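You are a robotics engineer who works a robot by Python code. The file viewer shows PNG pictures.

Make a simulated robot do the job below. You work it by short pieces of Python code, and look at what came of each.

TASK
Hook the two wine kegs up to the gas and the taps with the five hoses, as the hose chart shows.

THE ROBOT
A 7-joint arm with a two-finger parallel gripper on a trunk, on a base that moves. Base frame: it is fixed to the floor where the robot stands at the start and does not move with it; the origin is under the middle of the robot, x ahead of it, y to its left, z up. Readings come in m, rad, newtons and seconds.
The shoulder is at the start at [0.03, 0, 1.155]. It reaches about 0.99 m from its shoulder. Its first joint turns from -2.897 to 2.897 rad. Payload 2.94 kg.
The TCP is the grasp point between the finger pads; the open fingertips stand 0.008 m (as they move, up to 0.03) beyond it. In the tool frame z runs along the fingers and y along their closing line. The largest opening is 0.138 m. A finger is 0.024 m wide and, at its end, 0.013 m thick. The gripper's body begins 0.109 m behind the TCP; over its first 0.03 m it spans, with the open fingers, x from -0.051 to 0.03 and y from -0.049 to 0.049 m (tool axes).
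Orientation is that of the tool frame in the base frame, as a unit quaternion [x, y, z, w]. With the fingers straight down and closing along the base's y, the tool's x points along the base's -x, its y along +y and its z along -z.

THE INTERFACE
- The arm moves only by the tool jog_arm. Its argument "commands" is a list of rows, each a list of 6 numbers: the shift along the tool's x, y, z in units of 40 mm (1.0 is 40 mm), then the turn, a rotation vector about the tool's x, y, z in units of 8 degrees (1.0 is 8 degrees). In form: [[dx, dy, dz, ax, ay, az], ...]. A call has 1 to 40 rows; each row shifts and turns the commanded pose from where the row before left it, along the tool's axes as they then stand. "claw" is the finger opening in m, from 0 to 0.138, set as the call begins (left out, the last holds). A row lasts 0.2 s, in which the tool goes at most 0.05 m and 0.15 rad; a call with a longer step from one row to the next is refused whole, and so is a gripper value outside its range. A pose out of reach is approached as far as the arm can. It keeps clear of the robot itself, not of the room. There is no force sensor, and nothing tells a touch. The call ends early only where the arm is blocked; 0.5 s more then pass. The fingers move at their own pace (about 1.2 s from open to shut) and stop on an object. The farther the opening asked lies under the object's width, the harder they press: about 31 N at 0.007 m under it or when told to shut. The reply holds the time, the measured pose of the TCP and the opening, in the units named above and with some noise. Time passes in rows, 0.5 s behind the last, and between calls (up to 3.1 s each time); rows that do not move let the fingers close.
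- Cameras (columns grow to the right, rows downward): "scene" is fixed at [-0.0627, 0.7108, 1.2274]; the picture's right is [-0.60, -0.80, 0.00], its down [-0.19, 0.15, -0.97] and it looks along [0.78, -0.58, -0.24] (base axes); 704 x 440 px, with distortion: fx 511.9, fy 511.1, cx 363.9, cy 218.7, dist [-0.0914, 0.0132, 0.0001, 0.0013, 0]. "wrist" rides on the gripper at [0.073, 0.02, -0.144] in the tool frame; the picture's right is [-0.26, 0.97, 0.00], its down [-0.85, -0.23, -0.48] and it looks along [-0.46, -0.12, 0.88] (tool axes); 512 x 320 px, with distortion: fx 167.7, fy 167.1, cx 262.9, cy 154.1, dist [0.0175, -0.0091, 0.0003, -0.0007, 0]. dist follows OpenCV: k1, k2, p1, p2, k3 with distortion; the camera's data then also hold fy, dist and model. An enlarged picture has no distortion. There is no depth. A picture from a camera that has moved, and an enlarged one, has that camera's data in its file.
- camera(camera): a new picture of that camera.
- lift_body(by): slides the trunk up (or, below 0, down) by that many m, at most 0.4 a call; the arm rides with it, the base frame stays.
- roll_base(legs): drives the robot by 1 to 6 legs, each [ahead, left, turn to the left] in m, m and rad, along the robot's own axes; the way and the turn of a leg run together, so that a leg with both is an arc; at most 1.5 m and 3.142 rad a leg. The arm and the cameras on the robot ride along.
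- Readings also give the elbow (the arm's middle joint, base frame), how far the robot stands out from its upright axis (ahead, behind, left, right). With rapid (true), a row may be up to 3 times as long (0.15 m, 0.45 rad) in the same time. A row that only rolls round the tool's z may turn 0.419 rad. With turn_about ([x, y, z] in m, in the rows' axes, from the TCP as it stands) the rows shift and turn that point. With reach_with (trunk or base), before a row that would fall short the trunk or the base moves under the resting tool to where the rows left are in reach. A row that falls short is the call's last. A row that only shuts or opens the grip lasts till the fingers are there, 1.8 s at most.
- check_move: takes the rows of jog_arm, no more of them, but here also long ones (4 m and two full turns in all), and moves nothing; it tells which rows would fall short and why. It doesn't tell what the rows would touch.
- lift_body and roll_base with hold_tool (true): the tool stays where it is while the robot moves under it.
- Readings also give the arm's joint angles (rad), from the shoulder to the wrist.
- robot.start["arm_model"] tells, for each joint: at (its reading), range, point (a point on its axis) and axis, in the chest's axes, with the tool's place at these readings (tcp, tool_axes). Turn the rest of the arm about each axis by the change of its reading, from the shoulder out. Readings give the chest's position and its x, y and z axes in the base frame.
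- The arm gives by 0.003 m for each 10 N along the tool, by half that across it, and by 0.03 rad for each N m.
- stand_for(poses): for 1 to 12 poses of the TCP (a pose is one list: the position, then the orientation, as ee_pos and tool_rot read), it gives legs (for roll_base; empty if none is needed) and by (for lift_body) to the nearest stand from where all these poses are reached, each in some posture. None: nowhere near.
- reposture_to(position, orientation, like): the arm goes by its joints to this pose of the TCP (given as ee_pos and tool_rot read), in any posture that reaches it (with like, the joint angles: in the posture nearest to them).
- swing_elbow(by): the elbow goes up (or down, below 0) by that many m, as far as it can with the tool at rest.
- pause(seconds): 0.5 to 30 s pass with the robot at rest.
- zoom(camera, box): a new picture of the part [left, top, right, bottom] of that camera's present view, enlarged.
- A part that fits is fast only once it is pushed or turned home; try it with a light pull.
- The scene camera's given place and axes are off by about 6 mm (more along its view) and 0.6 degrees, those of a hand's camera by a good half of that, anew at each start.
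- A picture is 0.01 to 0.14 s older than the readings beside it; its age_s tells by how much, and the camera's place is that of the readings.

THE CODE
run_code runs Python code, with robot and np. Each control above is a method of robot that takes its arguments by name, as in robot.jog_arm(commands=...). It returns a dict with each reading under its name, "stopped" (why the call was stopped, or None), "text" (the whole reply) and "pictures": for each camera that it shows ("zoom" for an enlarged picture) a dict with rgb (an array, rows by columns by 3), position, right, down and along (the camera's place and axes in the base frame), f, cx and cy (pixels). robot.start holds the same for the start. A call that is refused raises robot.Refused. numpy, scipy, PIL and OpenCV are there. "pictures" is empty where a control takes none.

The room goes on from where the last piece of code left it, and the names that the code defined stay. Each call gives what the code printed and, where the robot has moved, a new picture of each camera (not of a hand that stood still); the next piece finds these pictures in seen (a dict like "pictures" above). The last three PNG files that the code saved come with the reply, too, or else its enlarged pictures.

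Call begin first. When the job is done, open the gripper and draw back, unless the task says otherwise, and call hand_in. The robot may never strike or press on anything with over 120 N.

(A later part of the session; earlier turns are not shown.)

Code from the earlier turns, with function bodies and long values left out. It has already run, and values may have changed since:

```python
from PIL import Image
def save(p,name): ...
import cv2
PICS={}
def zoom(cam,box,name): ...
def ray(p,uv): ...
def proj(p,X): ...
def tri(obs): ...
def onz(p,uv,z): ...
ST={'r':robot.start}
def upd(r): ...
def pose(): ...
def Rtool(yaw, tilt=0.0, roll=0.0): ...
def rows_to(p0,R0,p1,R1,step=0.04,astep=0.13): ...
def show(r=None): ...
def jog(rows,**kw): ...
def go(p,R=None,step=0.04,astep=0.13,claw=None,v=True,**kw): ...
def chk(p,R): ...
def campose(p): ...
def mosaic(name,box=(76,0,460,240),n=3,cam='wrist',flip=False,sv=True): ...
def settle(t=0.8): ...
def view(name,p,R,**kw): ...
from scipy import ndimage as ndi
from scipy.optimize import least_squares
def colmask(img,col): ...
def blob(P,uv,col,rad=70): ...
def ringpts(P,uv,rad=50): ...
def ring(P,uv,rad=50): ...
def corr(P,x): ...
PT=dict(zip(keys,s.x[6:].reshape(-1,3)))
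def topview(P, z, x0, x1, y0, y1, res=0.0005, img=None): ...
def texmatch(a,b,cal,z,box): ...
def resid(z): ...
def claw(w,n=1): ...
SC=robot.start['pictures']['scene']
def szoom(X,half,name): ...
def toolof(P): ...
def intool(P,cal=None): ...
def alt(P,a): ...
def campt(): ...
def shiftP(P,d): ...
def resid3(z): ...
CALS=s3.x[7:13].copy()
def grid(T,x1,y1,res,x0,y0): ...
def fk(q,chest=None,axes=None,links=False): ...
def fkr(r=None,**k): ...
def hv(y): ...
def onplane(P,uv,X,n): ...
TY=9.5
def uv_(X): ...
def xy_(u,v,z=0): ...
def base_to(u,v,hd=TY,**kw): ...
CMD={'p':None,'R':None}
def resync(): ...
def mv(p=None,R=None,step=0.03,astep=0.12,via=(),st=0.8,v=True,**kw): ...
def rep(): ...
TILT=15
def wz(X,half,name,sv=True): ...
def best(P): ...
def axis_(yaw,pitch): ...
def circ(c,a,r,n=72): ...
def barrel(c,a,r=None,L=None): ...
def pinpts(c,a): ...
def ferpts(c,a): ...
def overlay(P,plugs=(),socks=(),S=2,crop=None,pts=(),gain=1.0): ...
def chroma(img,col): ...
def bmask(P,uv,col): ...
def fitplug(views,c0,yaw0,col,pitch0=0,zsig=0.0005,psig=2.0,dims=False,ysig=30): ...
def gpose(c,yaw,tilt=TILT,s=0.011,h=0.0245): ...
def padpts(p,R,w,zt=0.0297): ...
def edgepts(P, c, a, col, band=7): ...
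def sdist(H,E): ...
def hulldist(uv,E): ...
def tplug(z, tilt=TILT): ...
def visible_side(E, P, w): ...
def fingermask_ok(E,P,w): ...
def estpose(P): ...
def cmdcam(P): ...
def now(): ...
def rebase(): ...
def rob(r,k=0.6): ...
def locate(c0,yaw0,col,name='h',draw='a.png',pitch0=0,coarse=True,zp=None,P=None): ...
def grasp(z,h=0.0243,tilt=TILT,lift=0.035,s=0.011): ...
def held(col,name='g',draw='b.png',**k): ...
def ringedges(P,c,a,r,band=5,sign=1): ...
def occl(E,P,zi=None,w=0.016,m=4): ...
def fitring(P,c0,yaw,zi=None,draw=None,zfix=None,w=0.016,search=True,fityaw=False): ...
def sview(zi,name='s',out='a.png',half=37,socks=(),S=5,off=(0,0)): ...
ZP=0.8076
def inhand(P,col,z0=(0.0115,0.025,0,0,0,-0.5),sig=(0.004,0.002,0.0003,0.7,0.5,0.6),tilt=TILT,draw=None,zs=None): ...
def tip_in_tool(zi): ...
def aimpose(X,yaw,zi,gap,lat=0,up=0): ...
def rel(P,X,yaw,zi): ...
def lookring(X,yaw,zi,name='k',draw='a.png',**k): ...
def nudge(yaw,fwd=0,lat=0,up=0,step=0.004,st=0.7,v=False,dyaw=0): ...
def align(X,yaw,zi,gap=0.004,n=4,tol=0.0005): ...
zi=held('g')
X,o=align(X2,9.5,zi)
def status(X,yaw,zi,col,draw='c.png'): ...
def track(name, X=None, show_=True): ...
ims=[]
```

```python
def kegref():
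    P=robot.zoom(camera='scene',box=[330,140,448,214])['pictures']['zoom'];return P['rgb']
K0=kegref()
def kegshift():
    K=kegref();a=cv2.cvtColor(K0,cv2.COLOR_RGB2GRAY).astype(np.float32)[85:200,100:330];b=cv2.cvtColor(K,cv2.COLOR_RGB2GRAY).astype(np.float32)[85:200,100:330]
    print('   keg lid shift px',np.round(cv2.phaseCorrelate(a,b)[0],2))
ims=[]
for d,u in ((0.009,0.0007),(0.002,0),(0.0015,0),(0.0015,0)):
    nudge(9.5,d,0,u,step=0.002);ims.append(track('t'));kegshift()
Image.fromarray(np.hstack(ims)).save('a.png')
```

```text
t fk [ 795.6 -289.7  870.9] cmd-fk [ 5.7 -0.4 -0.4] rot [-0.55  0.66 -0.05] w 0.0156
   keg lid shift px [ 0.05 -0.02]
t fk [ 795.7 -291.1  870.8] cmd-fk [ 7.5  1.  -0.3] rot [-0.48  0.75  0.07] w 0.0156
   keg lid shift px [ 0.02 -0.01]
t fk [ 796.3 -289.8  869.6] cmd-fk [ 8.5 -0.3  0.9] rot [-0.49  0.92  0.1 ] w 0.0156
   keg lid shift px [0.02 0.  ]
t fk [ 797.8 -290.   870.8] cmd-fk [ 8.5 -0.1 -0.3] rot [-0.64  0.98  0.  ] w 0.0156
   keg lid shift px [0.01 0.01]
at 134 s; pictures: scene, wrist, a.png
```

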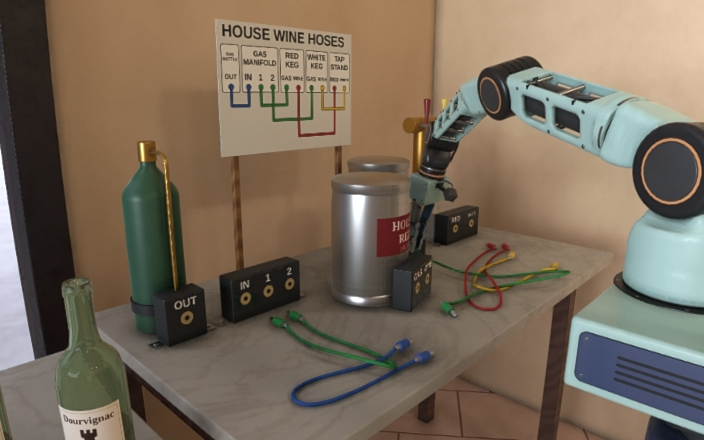

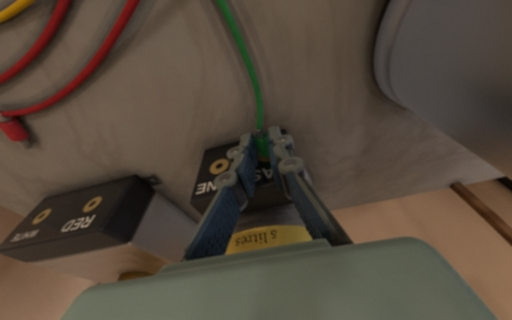

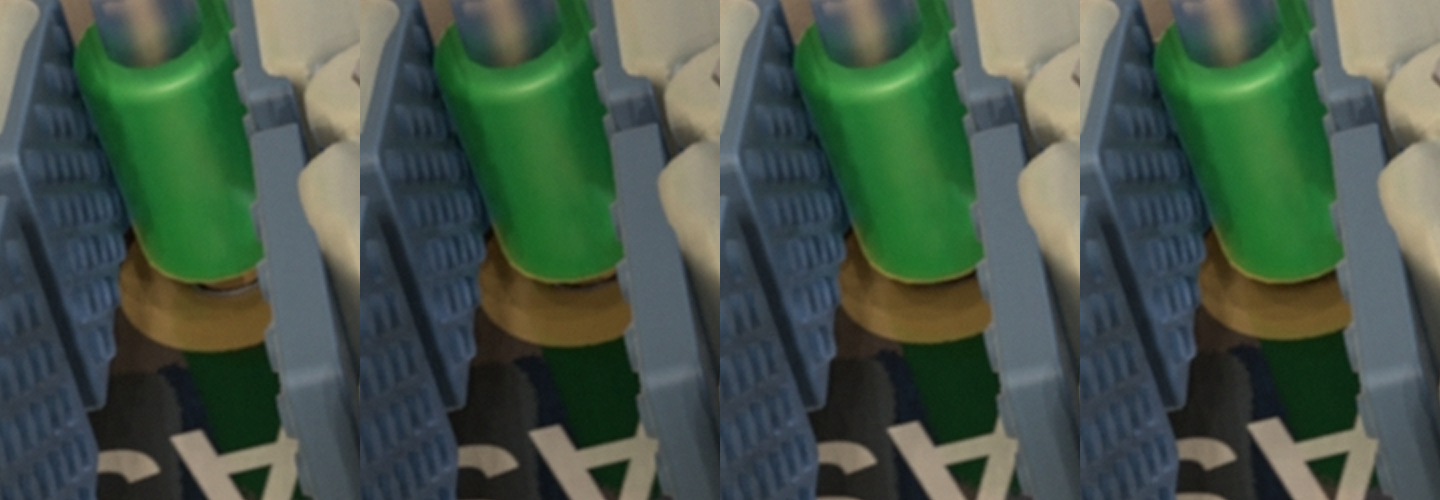

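```python
ims=[]
for d,u in ((0.0015,0.0003),(0.0015,0),(0.0015,0)):
    nudge(9.5,d,0,u,step=0.002);ims.append(track('t'));kegshift()
Image.fromarray(np.hstack(ims)).save('a.png')
```

```text
t fk [ 799.4 -291.2  870.9] cmd-fk [ 8.4  1.2 -0.1] rot [-0.45  0.83  0.13] w 0.0156
   keg lid shift px [-0.   -0.02]
t fk [ 800.7 -289.7  869.6] cmd-fk [ 8.5 -0.4  1.2] rot [-0.53  0.96  0.03] w 0.0156
   keg lid shift px [ 0.01 -0.05]
t fk [ 800.2 -290.4  871. ] cmd-fk [10.6  0.3 -0.3] rot [-0.57  1.14  0.07] w 0.0156
   keg lid shift px [-0.   -0.01]
at 138 s; pictures: scene, wrist, a.png
```

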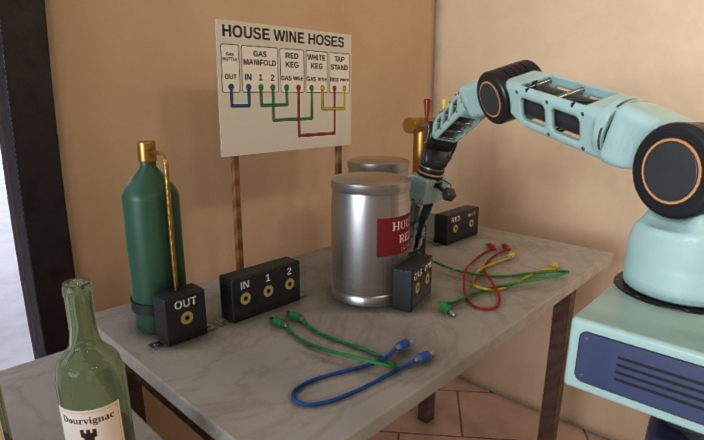

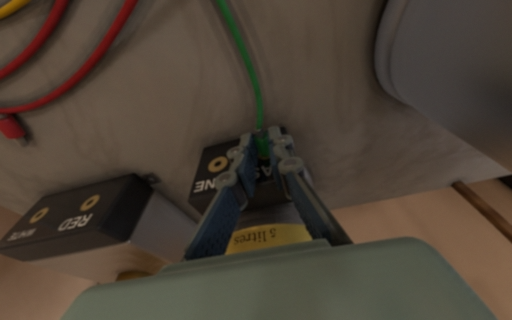

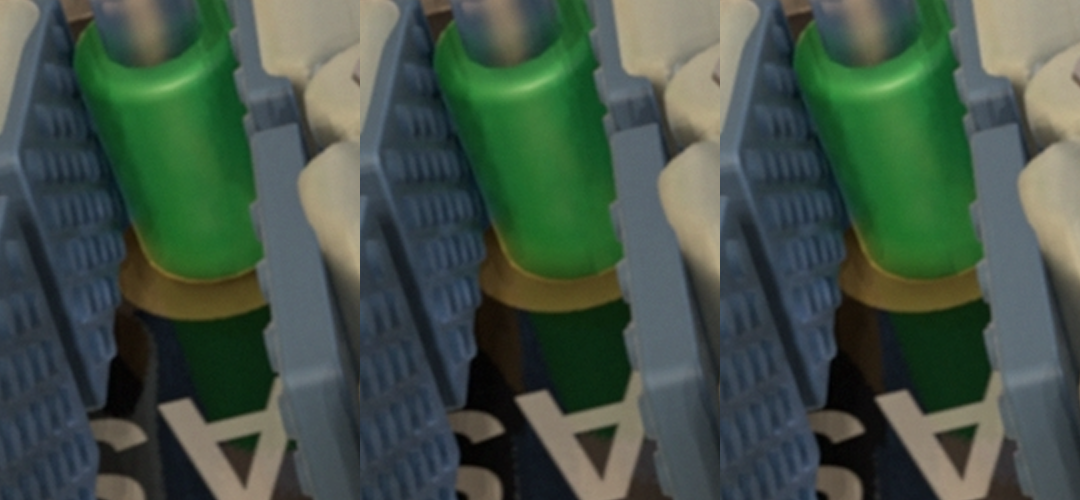

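```python
ims=[]
for d in (-0.009,-0.003,-0.002,0.004):
    nudge(9.5,d,0,0,step=0.003);ims.append(track('t'))
kegshift()
Image.fromarray(np.hstack(ims)).save('a.png')
```

```text
t fk [ 799.3 -290.   869.5] cmd-fk [ 2.5 -0.1  1.3] rot [-0.27 -0.02  0.1 ] w 0.0156
t fk [ 798.7 -290.5  869.6] cmd-fk [0.  0.5 1.2] rot [-0.22 -0.35  0.09] w 0.0156
t fk [ 799.5 -289.5  870.9] cmd-fk [-2.8 -0.6 -0.1] rot [-0.16 -0.48  0.11] w 0.0156
t fk [ 799.9 -290.2  870.5] cmd-fk [0.9 0.1 0.3] rot [-0.26  0.07  0.05] w 0.0156
   keg lid shift px [ 0.01 -0.03]
at 143 s; pictures: scene, wrist, a.png
```

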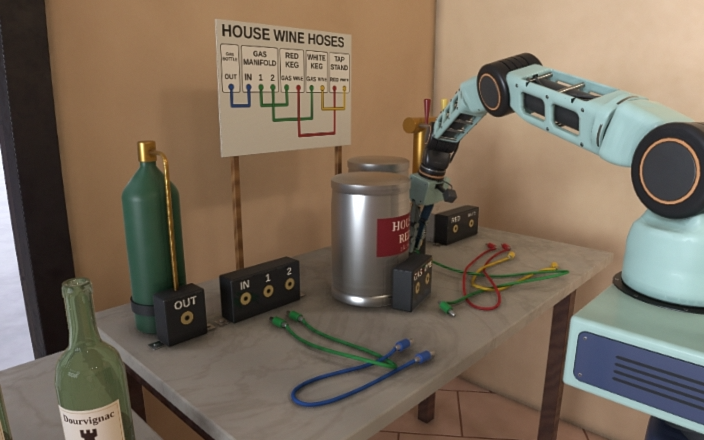

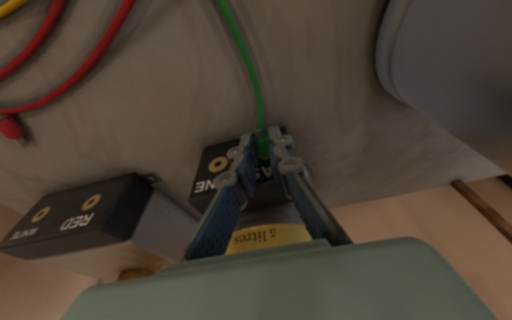

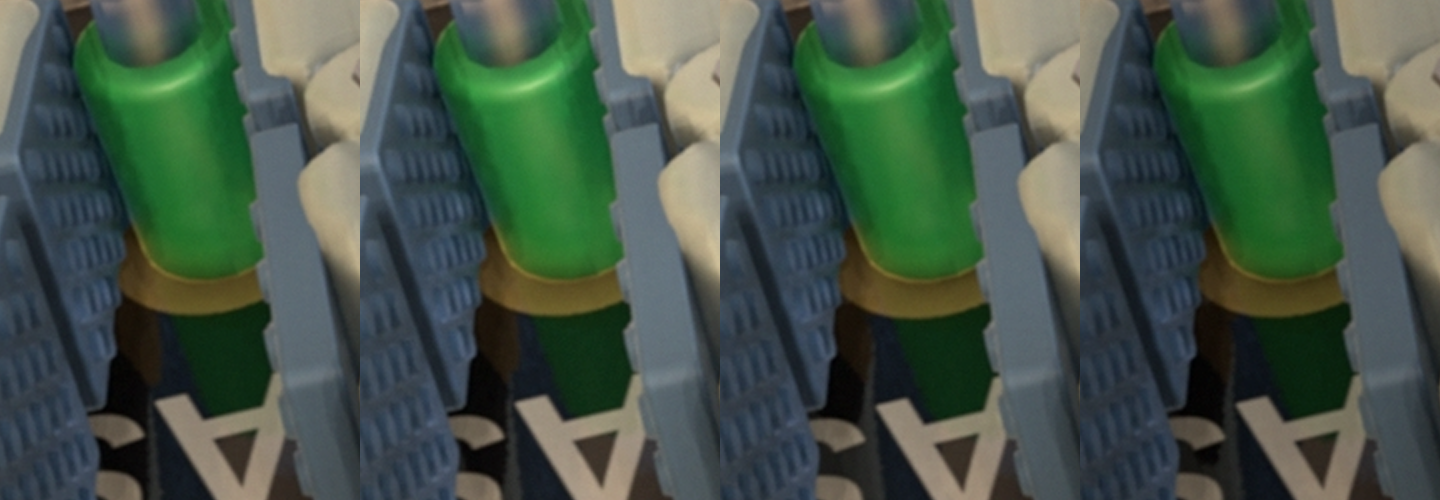

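```python
def release(yaw,up=0.07):
    claw(0.029);settle(0.4)
    p=CMD['p'].copy();mv(p-0.03*hv(yaw)+[0,0,up],via=[(p-0.004*hv(yaw)+[0,0,0.025],None)],step=0.012)
release(9.5)
wz(PT['WG'],27,'done')
def survey(name,u,v,yaw=9.5,z=1.0,tilt=0,via=(),w=0.10,box=(76,0,460,240)):
    mv(xy_(u,v,z),Rtool(yaw,tilt),via=via,claw=w);P=mosaic(name,box=box);P['fk']=fkr();return P
P=survey('v1',0.56,-0.33,via=[(xy_(0.66,-0.31,1.0),Rtool(9.5,5))])
```

```text
Traceback (most recent call last):
  File "code36", line 5, in <module>
    release(9.5)
    ~~~~~~~^^^^^
  File "code36", line 3, in release
    claw(0.029);settle(0.4)
                ~~~~~~^^^^^
  File "code6", line 3, in settle
    return upd(robot.pause(seconds=t))
               ~~~~~~~~~~~^^^^^^^^^^^
Refused: 0.4 is not a number from 0.5 to 30
at 144 s; pictures: scene, wrist
```

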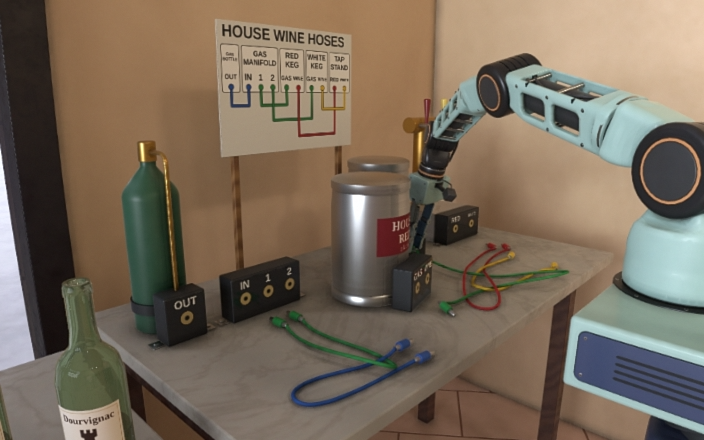

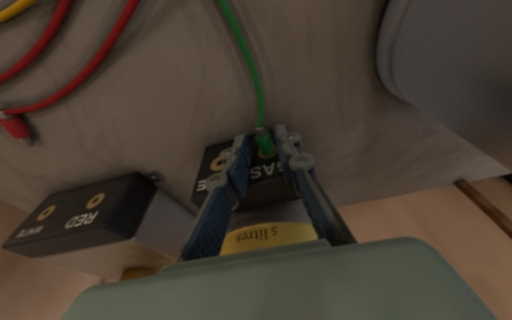

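```python
def release(yaw,up=0.07,op=True):
    if op: claw(0.029)
    settle(0.5)
    p=CMD['p'].copy();mv(p-0.03*hv(yaw)+[0,0,up],via=[(p-0.004*hv(yaw)+[0,0,0.025],None)],step=0.012)
release(9.5,op=False)
wz(PT['WG'],27,'done')
def uvmap(P,u0=0.40,u1=0.90,v0=-0.78,v1=0.1,res=0.0006,z=0.805,gain=1.3):
    us=np.arange(u1,u0,-res);vs=np.arange(v1,v0,-res);U,V=np.meshgrid(us,vs,indexing='ij')
    X=U.reshape(-1,1)*hv(TY)+V.reshape(-1,1)*hv(TY+90)+[0,0,z]
    uv=proj(P,X).astype(np.float32);uv[((X-P['position'])@P['along'])<0.02]=-100
    T=cv2.remap(P['rgb'],uv[:,0].reshape(U.shape),uv[:,1].reshape(U.shape),cv2.INTER_LINEAR);T=(T*gain).clip(0,255).astype(np.uint8)
    G=grid(T,u1,v1,res,u0,v0);return cv2.addWeighted(T,0.55,G,0.45,0)
def survey(name,u,v,yaw=9.5,z=1.0,tilt=0,via=(),w=0.138,box=(76,0,460,240),**k):
    if via: mv(*via[-1],via=via[:-1],st=0)
    mv(xy_(u,v,z),Rtool(yaw,tilt),claw=w,st=1.2);P=mosaic(name,box=box,sv=False);P['fk']=fkr();Q=cmdcam(P)
    Image.fromarray(uvmap(Q,**k)).save('a.png');return Q
Q=survey('v1',0.56,-0.33,z=1.05,via=[(xy_(0.62,-0.33,1.02),Rtool(9.5,5))])
```

```text
t 147.5 cmd [ 0.8081 -0.1589  0.9408] | ee [-0.8  0.5  1.2] cam [-1.9  0.7  1.8] fk [-0.7  0.3  1.5] | rot [-2.4  5.8 -8.5] w 0.0288 q [ 0.39  1.02 -0.32  1.    0.49  0.97 -0.78]
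t 151.6 cmd [ 0.6068 -0.233   1.05  ] | ee [-0.1 -0.9  2.8] cam [-0.8 -0.9  3.9] fk [1.3 0.7 4.1] | rot [ 1.2  0.6 -9.6] w 0.1376 q [ 0.43  0.64 -0.48  1.38  0.3   1.2  -0.93]
at 152 s; pictures: scene, wrist, done.png, a.png
```

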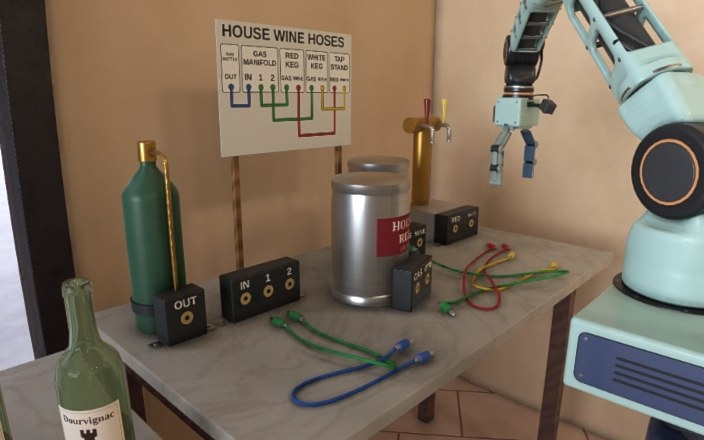

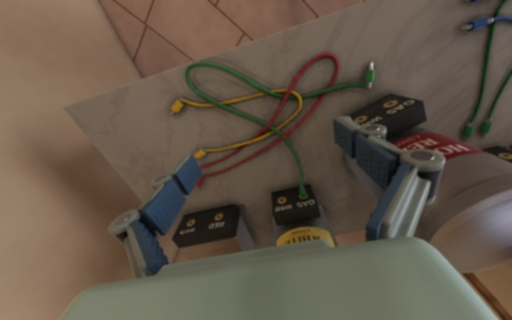

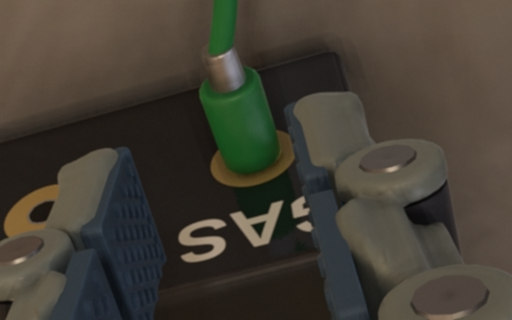

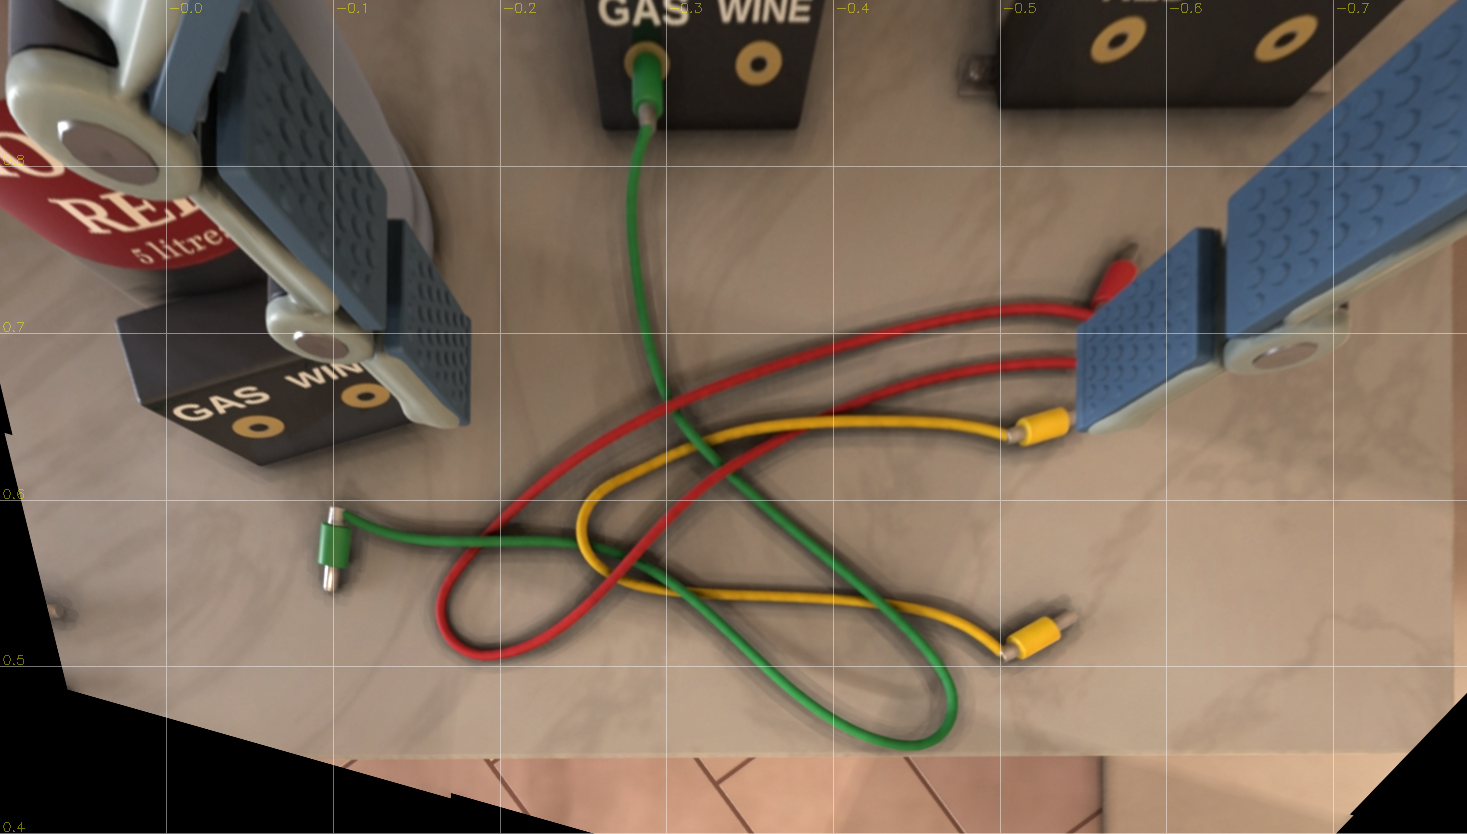

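```python
def coarse(Q,u,v,yaw,col):
    return fitplug([Q],xy_(u,v,ZP),yaw,col,zsig=0.0001,psig=0.3)
def hover(z,col,rev=False,via=(),w=0.027,tilt=TILT,hz=0.10):
    yw=z[3]-(180 if rev else 0);yw=(yw+180)%360-180
    p,R=gpose(z[:3],yw,tilt,h=0.0243)
    mv(p+[0,0,hz],R,via=via,claw=w,st=0);mv(p+[0,0,0.035],R,step=0.02)
    z=locate(z[:3],z[3],col,zp=z[2],pitch0=z[4]);yw=z[3]-(180 if rev else 0);yw=(yw+180)%360-180
    return z,yw
def lower(z,yw,col,tilt=TILT):
    p,R=gpose(z[:3],yw,tilt,h=0.0243);rebase();mv(p+[0,0,0.03],R,st=0);mv(p+[0,0,0.007],R,step=0.008)
    return locate(z[:3],z[3],col,draw='b.png',coarse=False,zp=z[2],pitch0=z[4])
z=coarse(Q,0.572,-0.101,187,'g');z[2]=ZP;z[4]=0
z,yw=hover(z,'g',rev=True,via=[(xy_(0.54,-0.25,0.98),Rtool(9.5,10))])
z=lower(z,yw,'g')
```

```text
fit [  0.5813  -0.0062   0.8076 185.1122   0.0026] rms 0.41
t 156.0 cmd [ 0.5704 -0.0072  0.8669] | ee [ 0.9 -2.   2.1] cam [ 0.6 -1.   3.7] fk [ 0.8 -0.7  2.9] | rot [-2.   7.1 -5.9] w 0.0267 q [ 0.31  0.55 -0.09  2.21  0.71  0.19 -0.99]
fit [  0.5851  -0.0078   0.8076 174.8548  -0.0677] rms 10.47
plug [  0.5841  -0.0075   0.8076 174.8697   0.    ] uv [ 0.5749 -0.1038  0.8076] bias 0.36 n 153 med 0.45
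t 158.6 cmd [ 0.5732 -0.0065  0.8389] | ee [-0.2  2.  -0.7] cam [-1.3  1.6 -1.6] fk [-0.5  2.  -0. ] | rot [ 1.3 -2.3  2. ] w 0.0267 q [ 0.34  0.63 -0.02  2.21  0.8   0.05 -0.9 ]
plug [  0.5852  -0.0076   0.8076 173.8851   0.    ] uv [ 0.5759 -0.1041  0.8076] bias -1.15 n 147 med 0.26
at 159 s; pictures: scene, wrist, a.png, b.png
```

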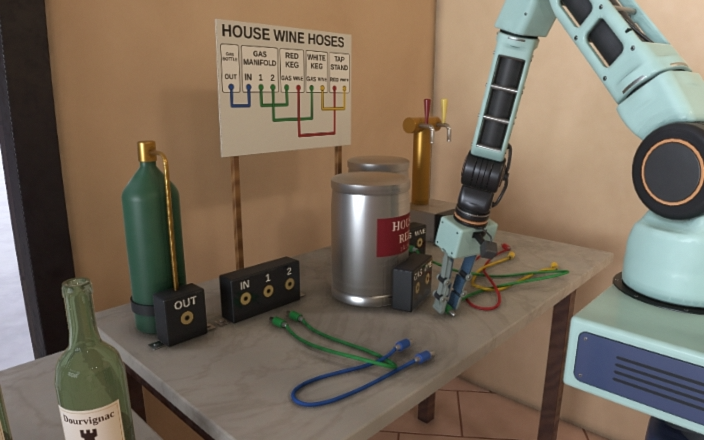

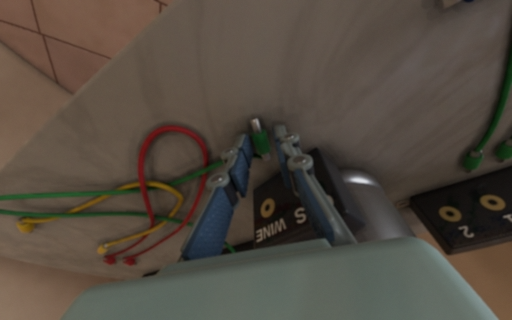

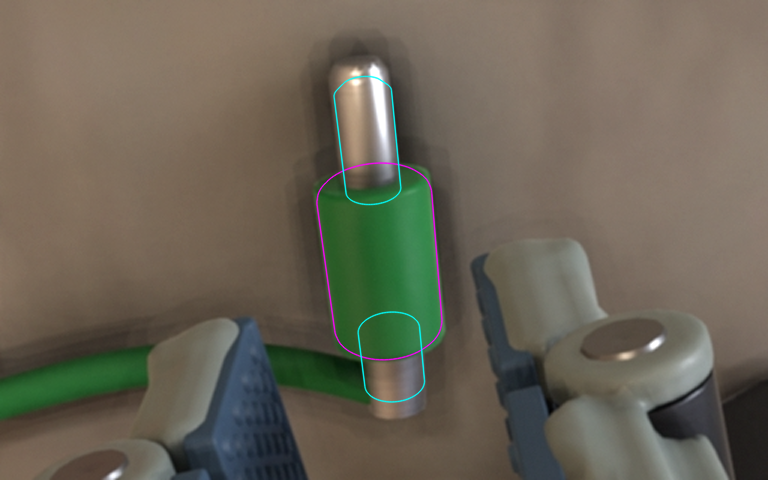

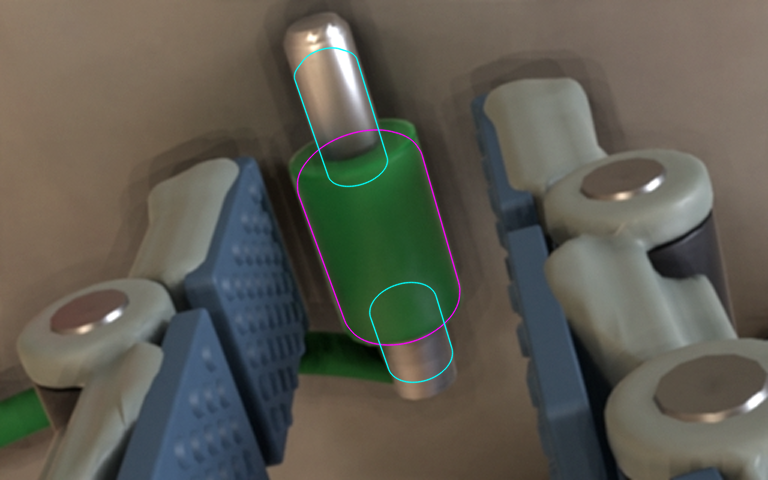

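```python
def szoom(X,half,name):
    u,v=proj(corr(SC,CALS),X)[0];u=np.clip(u,half*1.6,704-half*1.6);v=np.clip(v,half,440-half)
    return corr(zoom('scene',[u-half*1.6,v-half,u+half*1.6,v+half],name),CALS)
Qs=szoom(z[:3],37,'s');Qh=cmdcam(PICS['h'])
z3=fitplug([Qh],z[:3]+[0,0,0.002],z[3],'g',zsig=0.002,psig=20)
i0=overlay(Qs,[(z3[:3],axis_(z3[3],z3[4]))],S=3,gain=1.3)[300:1000,600:1500]
Image.fromarray(i0).save('a.png');Image.fromarray(overlay(Qh,[(z3[:3],axis_(z3[3],z3[4]))],S=1.5,gain=1.2)).save('b.png')
```

```text
fit [  0.5678  -0.0044   0.8319 159.897   -1.8348] rms 6.31
at 159 s; pictures: s.png, a.png, b.png
```

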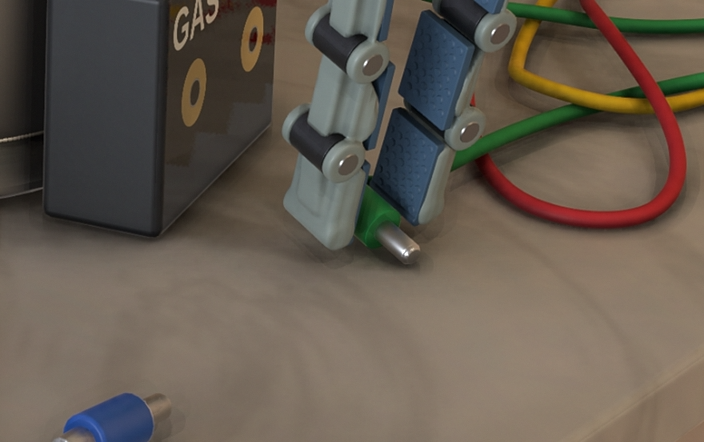

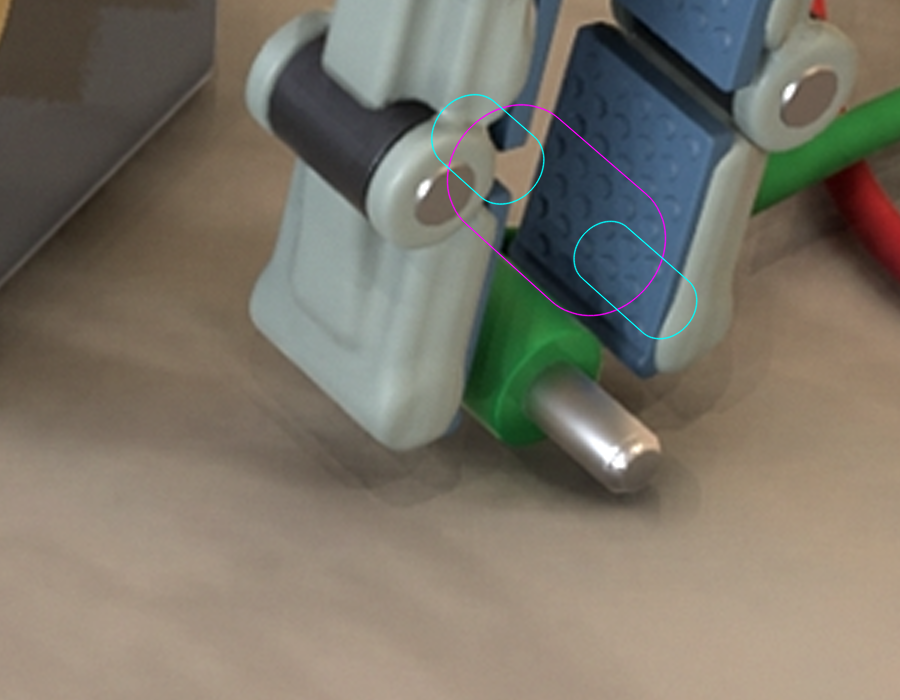

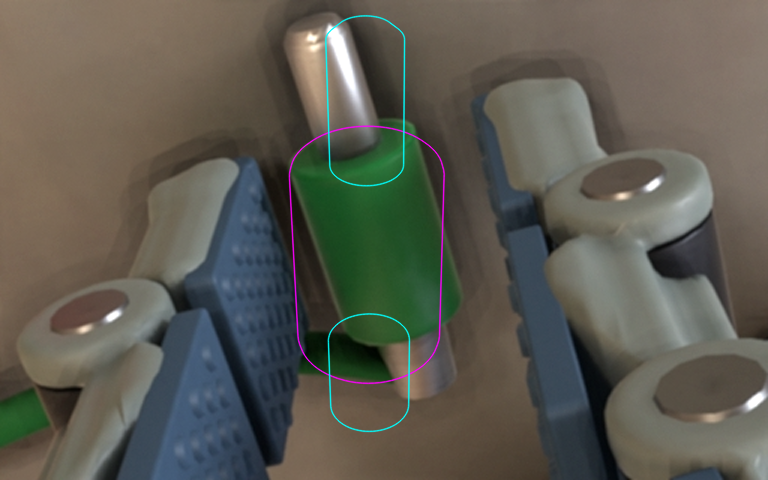

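```python
def zrest(p): 
    p=np.radians(p);return ZP+0.011*np.sqrt(np.sin(p)**2+1e-5)-0.008*(1-np.cos(p))
def locate(c0,yaw0,col,name='h',draw='a.png',pitch0=0,coarse=True,zp=None,P=None,dz=0):
    P=P or wz(c0,27,name,sv=False);Q=cmdcam(P);c0=np.array(c0,float)
    z=np.r_[c0[:2],yaw0,pitch0,-0.8]
    C=lambda z_:np.r_[z_[:2],zrest(z_[3])+dz]
    if coarse:
        m=bmask(Q,proj(Q,C(z))[0],col)
        if m is None:
            ch=chroma(Q['rgb'],col);mm=ndi.binary_opening(ch>0.5*ch.max(),iterations=14);ys,xs=np.nonzero(mm);uv=proj(Q,C(z))[0];k=np.argmin(np.hypot(xs-uv[0],ys-uv[1]));m=bmask(Q,(xs[k],ys[k]),col)
        m=cv2.morphologyEx(m.astype(np.uint8),cv2.MORPH_OPEN,cv2.getStructuringElement(cv2.MORPH_ELLIPSE,(41,41)))
        lab,n=ndi.label(m);k=1+np.argmax(ndi.sum(m,lab,range(1,n+1)));ys,xs=np.nonzero(lab==k);z[:2]=onz(Q,(xs.mean(),ys.mean()),C(z)[2])[:2]
    for band in (14,9,6):
        E=fingermask_ok(edgepts(Q,C(z),axis_(z[2],z[3]),col,band),P,ST['r']['gripper_width'])
        s=least_squares(lambda z_:np.r_[rob((hulldist(proj(Q,barrel(C(z_),axis_(z_[2],z_[3]))),E)-z_[4])*0.5,0.6+band/15),z_[3]/8,(z_[4]+0.9)/0.4],z,x_scale=[.001,.001,1,1,1]);z=s.x
    out=np.r_[C(z),z[2],z[3]]
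    print('plug',out,'uv',uv_(out[:3]),'bias %.2f'%z[4],'n',len(E),'med %.2f'%(np.median(abs(s.fun))*2))
    if draw: Image.fromarray(overlay(Q,[(out[:3],axis_(out[3],out[4]))],S=1.5,gain=1.2)).save(draw)
    return out
z=locate(z[:3],z[3],'g',P=PICS['h'],pitch0=-10)
yw=z[3]-180
rebase();p,R=gpose([z[0],z[1],ZP],yw,TILT,h=0.0243,s=0.008);mv(p,R,step=0.004,st=0.6)
claw(0.005);settle(0.5);print('width',ST['r']['gripper_width'])
mv(p+[0,0,0.015],R,step=0.008)
p2,R2=gpose(xy_(0.565,-0.01,ZP),-75,TILT,h=0.0243,s=0.008)
print(robot.check_move(commands=rows_to(CMD['p'],CMD['R'],p2+[0,0,0.015],R2,0.012,0.09))['text'])
```

```text
plug [  0.582   -0.0069   0.8104 175.3656 -16.8622] uv [ 0.5728 -0.1029  0.8104] bias -1.19 n 174 med 0.72
t 160.0 cmd [ 0.574  -0.0063  0.8319] | ee [ 0.8 -0.5 -0.3] cam [-0.4 -0.3 -0.1] fk [-0.8  0.2  0. ] | rot [-0.4 -4.9  1.4] w 0.0267 q [ 0.37  0.65  0.01  2.2   0.79  0.04 -0.91]
width 0.0154
t 163.1 cmd [ 0.574  -0.0063  0.8469] | ee [-0.7 -0.4  1.2] cam [-1.  -0.1  0.5] fk [-0.6 -0.5  1.3] | rot [-1.4 -5.2  2.1] w 0.0154 q [ 0.31  0.61 -0.06  2.21  0.78  0.09 -0.89]
every row is in reach
at 163 s; pictures: scene, wrist, a.png
```

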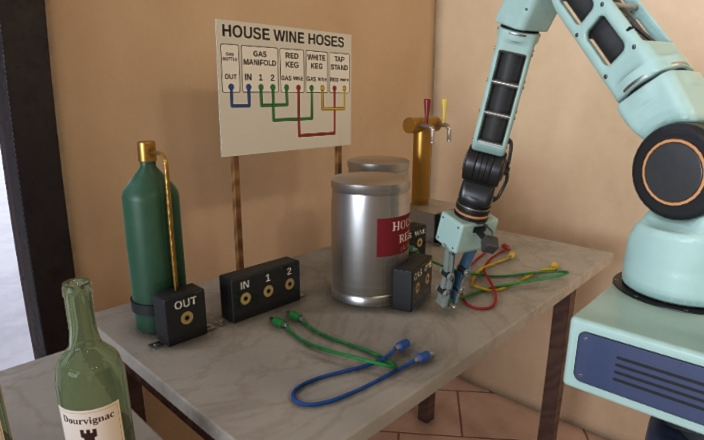

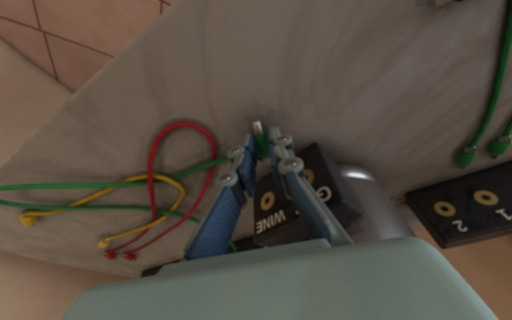

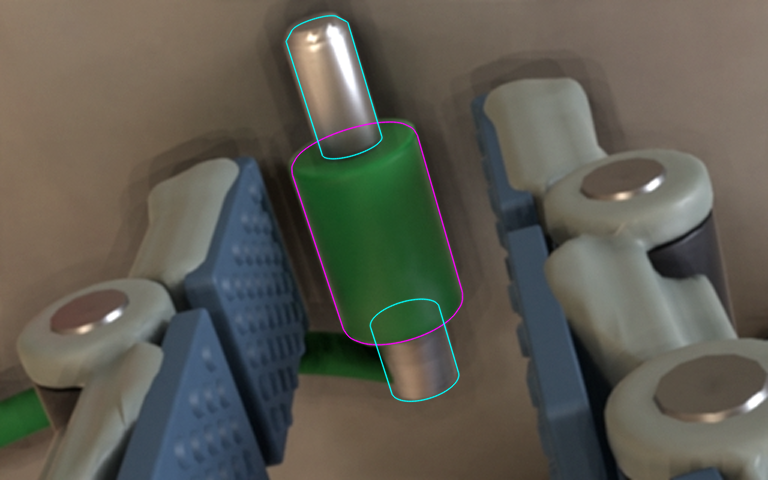

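```python
R2=Rtool(-75,0);p2=xy_(0.565,-0.005,ZP+0.0243)
mv(p2+[0,0,0.015],R2,step=0.01,astep=0.08)
rebase();mv(p2,R2,step=0.004)
claw(0.029);settle(0.6)
mv(p2+[0,0,0.05],R2,step=0.012)
P=wz(p2-[0,0,0.024],45,'h')
```

```text
t 167.6 cmd [0.5581 0.0883 0.8469] | ee [ 0.6 -0.4 -0.7] cam [-1.5 -1.2 -1.4] fk [ 0.5 -0.4  0.6] | rot [-2.1  1.6  2.9] w 0.0154 q [-0.49  0.82 -0.76  2.05  0.94  0.67  0.56]
t 169.5 cmd [0.5581 0.0883 0.8319] | ee [ 0.5 -0.8 -0.1] cam [-1.4  0.4  1.4] fk [-1.  -0.3  0.9] | rot [-1.6  0.3  3.1] w 0.0154 q [-0.47  0.84 -0.72  2.05  0.97  0.64  0.54]
t 172.8 cmd [0.5581 0.0883 0.8819] | ee [-2.4 -0.3 -0.4] cam [-3.6  1.  -1.1] fk [-1.3  0.9  0.1] | rot [-1.   1.5 -5.1] w 0.0284 q [-0.55  0.76 -0.84  2.06  0.87  0.73  0.62]
at 173 s; pictures: scene, wrist, h.png
```

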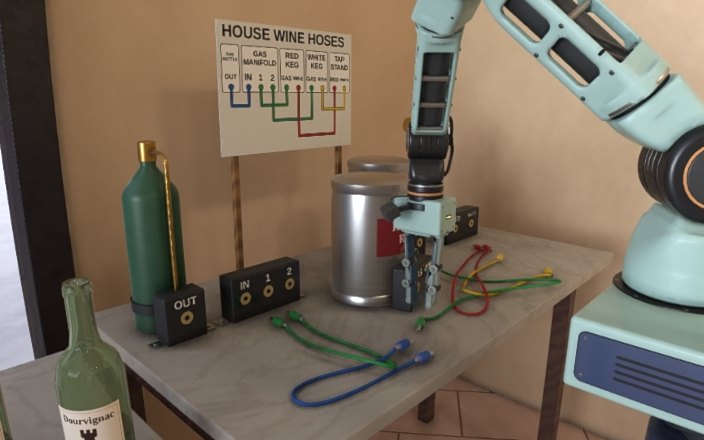

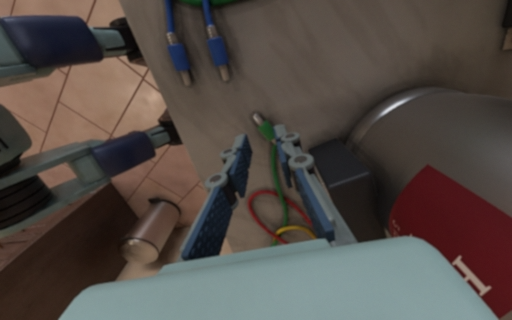

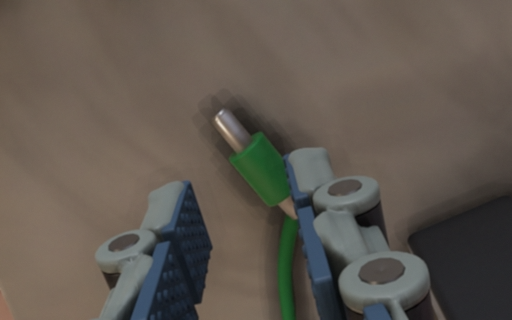

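```python
TAB=ZP-0.008
def gpose2(z,s=0.0115,clr=0.0003,hmin=0.019):
    R=Rtool(z[3],TILT+z[4])
    for h in np.arange(hmin,0.03,0.0001):
        p=z[:3]-R.apply(tplug([s,h,0,0,0])[0])
        if min((p+R.apply([x,0,0.0297]))[2] for x in (-0.012,0.012))>=TAB+clr: break
    return p,R,h
def hover(z,col,via=(),w=0.027,hz=0.08,**k):
    p,R,h=gpose2(z);mv(p+[0,0,hz],R,via=via,claw=w,st=0);mv(p+[0,0,0.035],R,step=0.02)
    return locate(z[:3],z[3],col,pitch0=z[4],**k)
def lower(z,col,**k):
    p,R,h=gpose2(z);rebase();mv(p+[0,0,0.03],R,st=0);mv(p+[0,0,0.007],R,step=0.008)
    return locate(z[:3],z[3],col,draw='b.png',coarse=False,pitch0=z[4],**k)
def grasp(z,col,lift=0.03,**k):
    p,R,h=gpose2(z,**k);rebase();mv(p,R,step=0.004,st=0.6);pn,Rn=now()
    d=Rtool(0,TILT).apply(Rn.inv().apply(z[:3]-pn));print('expected s,h,y',(np.array([d[0],-d[2],d[1]])*1000).round(1))
    claw(0.005);settle(0.5);print('width',ST['r']['gripper_width'])
    mv(p+[0,0,lift],R,step=0.01)
    ST['z0']=(d[0],-d[2],0,0,0,-0.5)
    return held(col,z0=ST['z0'],draw='c.png')
Q=cmdcam(PICS['h']);c=onz(Q,(265,170),ZP);d=onz(Q,(222,115),ZP)-c;yw=np.degrees(np.arctan2(d[1],d[0]));print(uv_(c),yw)
z=np.r_[c,yw,0]
z=hover(z,'g',via=[(xy_(0.53,0,0.95),Rtool(-75,0)),(xy_(0.53,0,0.95),Rtool(20,0))])
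```

```text
[ 0.5688 -0.0108  0.8076] 126.3546739541829
t 181.6 cmd [0.5696 0.074  0.8667] | ee [-0.9 -0.3 -0.4] cam [-1.6  1.   0.4] fk [-0.9 -0.3  0. ] | rot [ 2.7 -1.1 -3.3] w 0.0267 q [ 0.23  0.72 -0.06  1.85  0.33  0.78 -2.58]
plug [  0.5628   0.0819   0.8082 128.573    3.4415] uv [ 0.5687 -0.0121  0.8082] bias -0.99 n 161 med 0.24
at 182 s; pictures: scene, wrist, a.png
```

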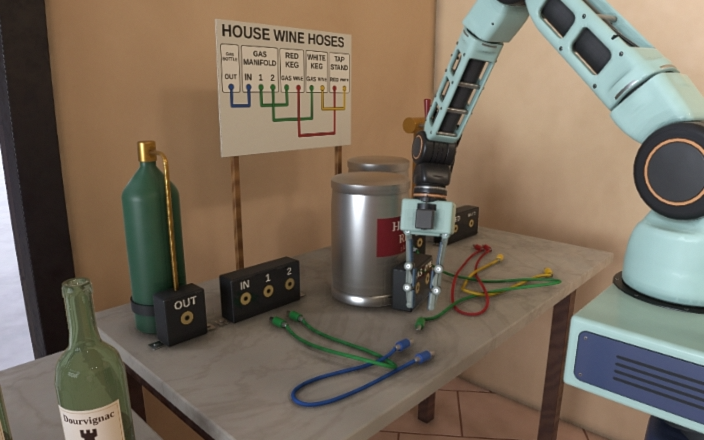

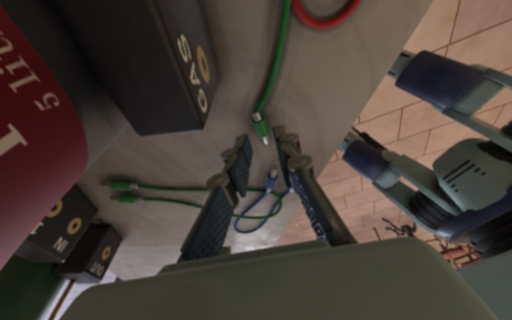

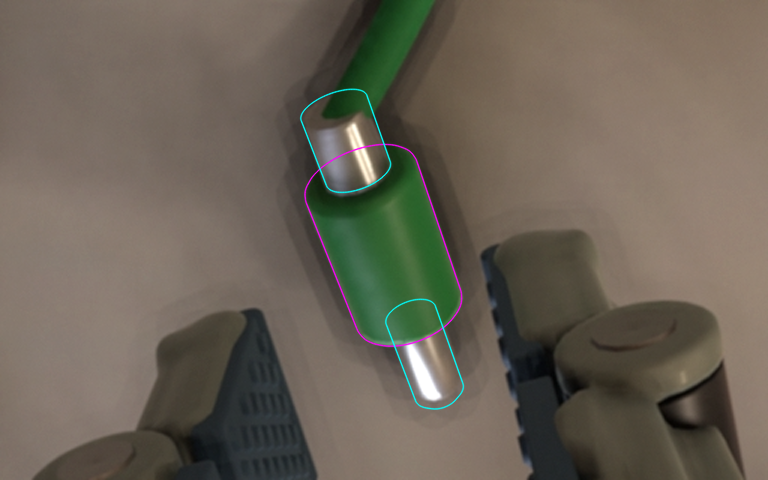

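```python
def locate(c0,yaw0,col,name='h',draw='a.png',pitch0=0,coarse=True,P=None,dz=0,pfix=None):
    P=P or wz(c0,27,name,sv=False);Q=cmdcam(P);c0=np.array(c0,float)
    z=np.r_[c0[:2],yaw0,pitch0,-0.8]
    C=lambda z_:np.r_[z_[:2],zrest(z_[3])+dz]
    if coarse:
        ch=chroma(Q['rgb'],col);mm=ndi.binary_opening(ch>0.5*np.percentile(ch,99)+(0.05 if col in 'ry' else 0),iterations=14);ys,xs=np.nonzero(mm);uv=proj(Q,C(z))[0];k=np.argmin(np.hypot(xs-uv[0],ys-uv[1]));u0=np.array([xs[k],ys[k]])
        m=bmask(Q,u0,col)
        m=cv2.morphologyEx(m.astype(np.uint8),cv2.MORPH_OPEN,cv2.getStructuringElement(cv2.MORPH_ELLIPSE,(41,41)))
        lab,n=ndi.label(m);k=lab[u0[1],u0[0]] or 1+np.argmax(ndi.sum(m,lab,range(1,n+1)));ys,xs=np.nonzero(lab==k);z[:2]=onz(Q,(xs.mean(),ys.mean()),C(z)[2])[:2]
    pr=(0,8) if pfix is None else (pfix,0.02)
    for i,band in enumerate((14,9,6,6)):
        if i==3:
            pf=z[3]
            if pfix is None and abs(z[3])<6: pr=(0,0.02)
        E=fingermask_ok(edgepts(Q,C(z),axis_(z[2],z[3]),col,band),P,ST['r']['gripper_width'])
        s=least_squares(lambda z_:np.r_[rob((hulldist(proj(Q,barrel(C(z_),axis_(z_[2],z_[3]))),E)-z_[4])*0.5,0.6+band/15),(z_[3]-pr[0])/pr[1],(z_[4]+0.9)/0.4],z,x_scale=[.001,.001,1,1,1]);z=s.x
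    out=np.r_[C(z),z[2],z[3]]
    print('plug',out,'uv',uv_(out[:3]),'free pitch %.1f bias %.2f'%(pf,z[4]),'n',len(E),'med %.2f'%(np.median(abs(s.fun))*2))
    if draw: Image.fromarray(overlay(Q,[(out[:3],axis_(out[3],out[4]))],S=1.5,gain=1.2)).save(draw)
    return out
z=locate(z[:3],z[3],'g',P=PICS['h'])
z=lower(z,'g')
zi=grasp(z,'g')
```

```text
plug [  0.5626   0.0824   0.8076 128.0564   0.0003] uv [ 0.5685 -0.0116  0.8076] free pitch 3.4 bias -0.68 n 161 med 0.27
t 184.2 cmd [0.5697 0.0733 0.8387] | ee [ 0.7 -0.8  0.4] cam [ 0.5  1.4 -0.4] fk [-0.2  0.1 -0.5] | rot [ 0.5  0.6 -0.3] w 0.0267 q [ 0.25  0.78 -0.04  1.83  0.32  0.74 -2.61]
plug [  0.5624   0.0831   0.8076 127.3765   0.0007] uv [ 0.5684 -0.0109  0.8076] free pitch 4.4 bias -0.71 n 174 med 0.49
t 185.5 cmd [0.5694 0.0739 0.8317] | ee [ 0.4 -0.2 -0.8] cam [-0.2  0.2  0.8] fk [ 0.7 -1.5  1. ] | rot [1.3 2.3 4.2] w 0.0267 q [ 0.25  0.8  -0.04  1.83  0.32  0.73 -2.61]
expected s,h,y [12.3 24.6 -0.2]
width 0.016
t 188.7 cmd [0.5694 0.0739 0.8617] | ee [ 0.8 -0.3  0.1] cam [ 0.5 -1.2 -0.6] fk [-0.2 -2.3 -1.1] | rot [0.3 2.1 2.2] w 0.016 q [ 0.23  0.73 -0.06  1.84  0.32  0.78 -2.6 ]
in hand s,h,y mm [11.22 24.42  0.24] pitch,yaw,bias [ 0.03  0.4  -0.38] n 99 med 0.45
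at 189 s; pictures: scene, wrist, a.png, b.png, c.png
```

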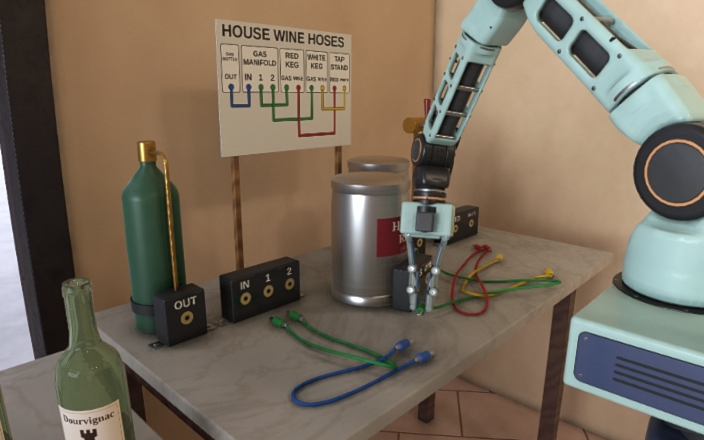

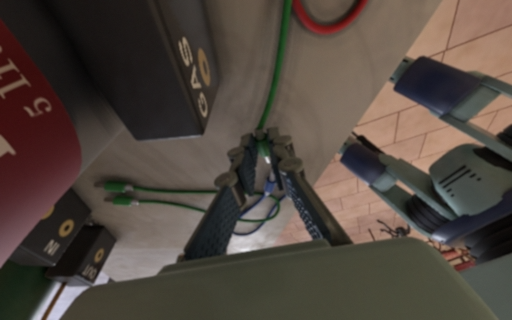

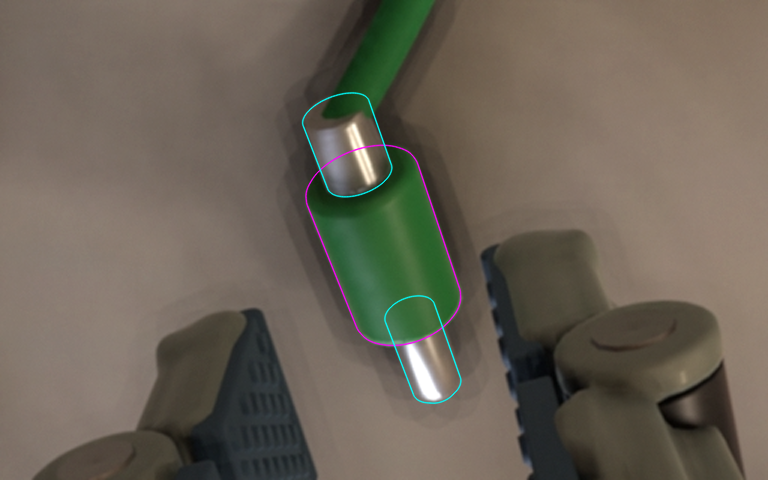

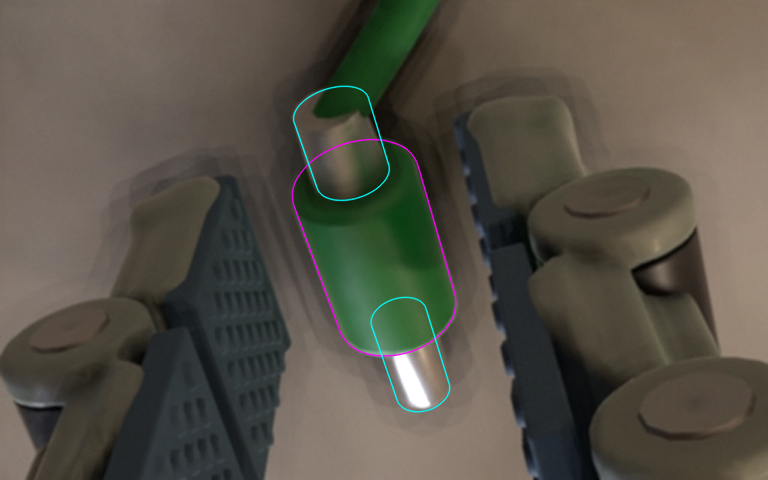

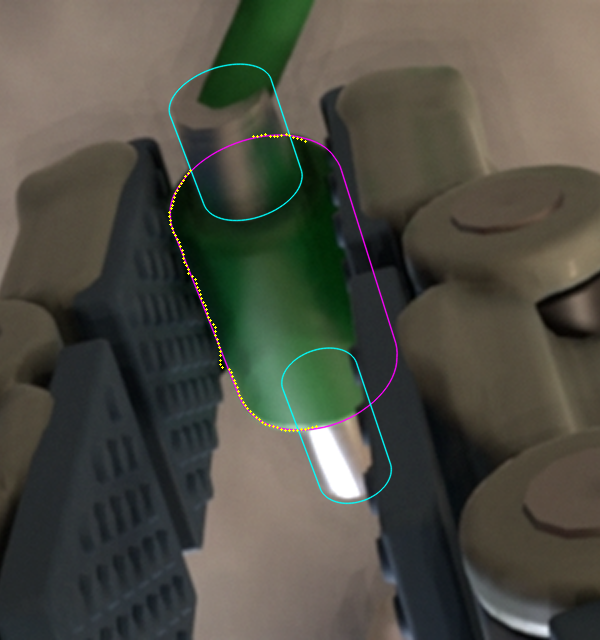

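```python
rebase()
mv(xy_(0.68,0.10,0.872),Rtool(9.5,15),via=[(xy_(0.565,0.05,0.872),Rtool(90,15)),(xy_(0.60,0.10,0.872),Rtool(40,15))],step=0.01,astep=0.08)
P=zoom('scene',[330,205,600,375],'s3')
```

```text
t 195.5 cmd [0.6542 0.2109 0.872 ] | ee [-2.4  0.7  1.6] cam [-0.8  0.6  1.1] fk [-0.8  0.4  1. ] | rot [-3.1 -3.9  4.6] w 0.016 q [-0.56  0.77 -0.58  1.9   0.91  0.44 -0.64]
at 195 s; pictures: scene, wrist, s3.png
```

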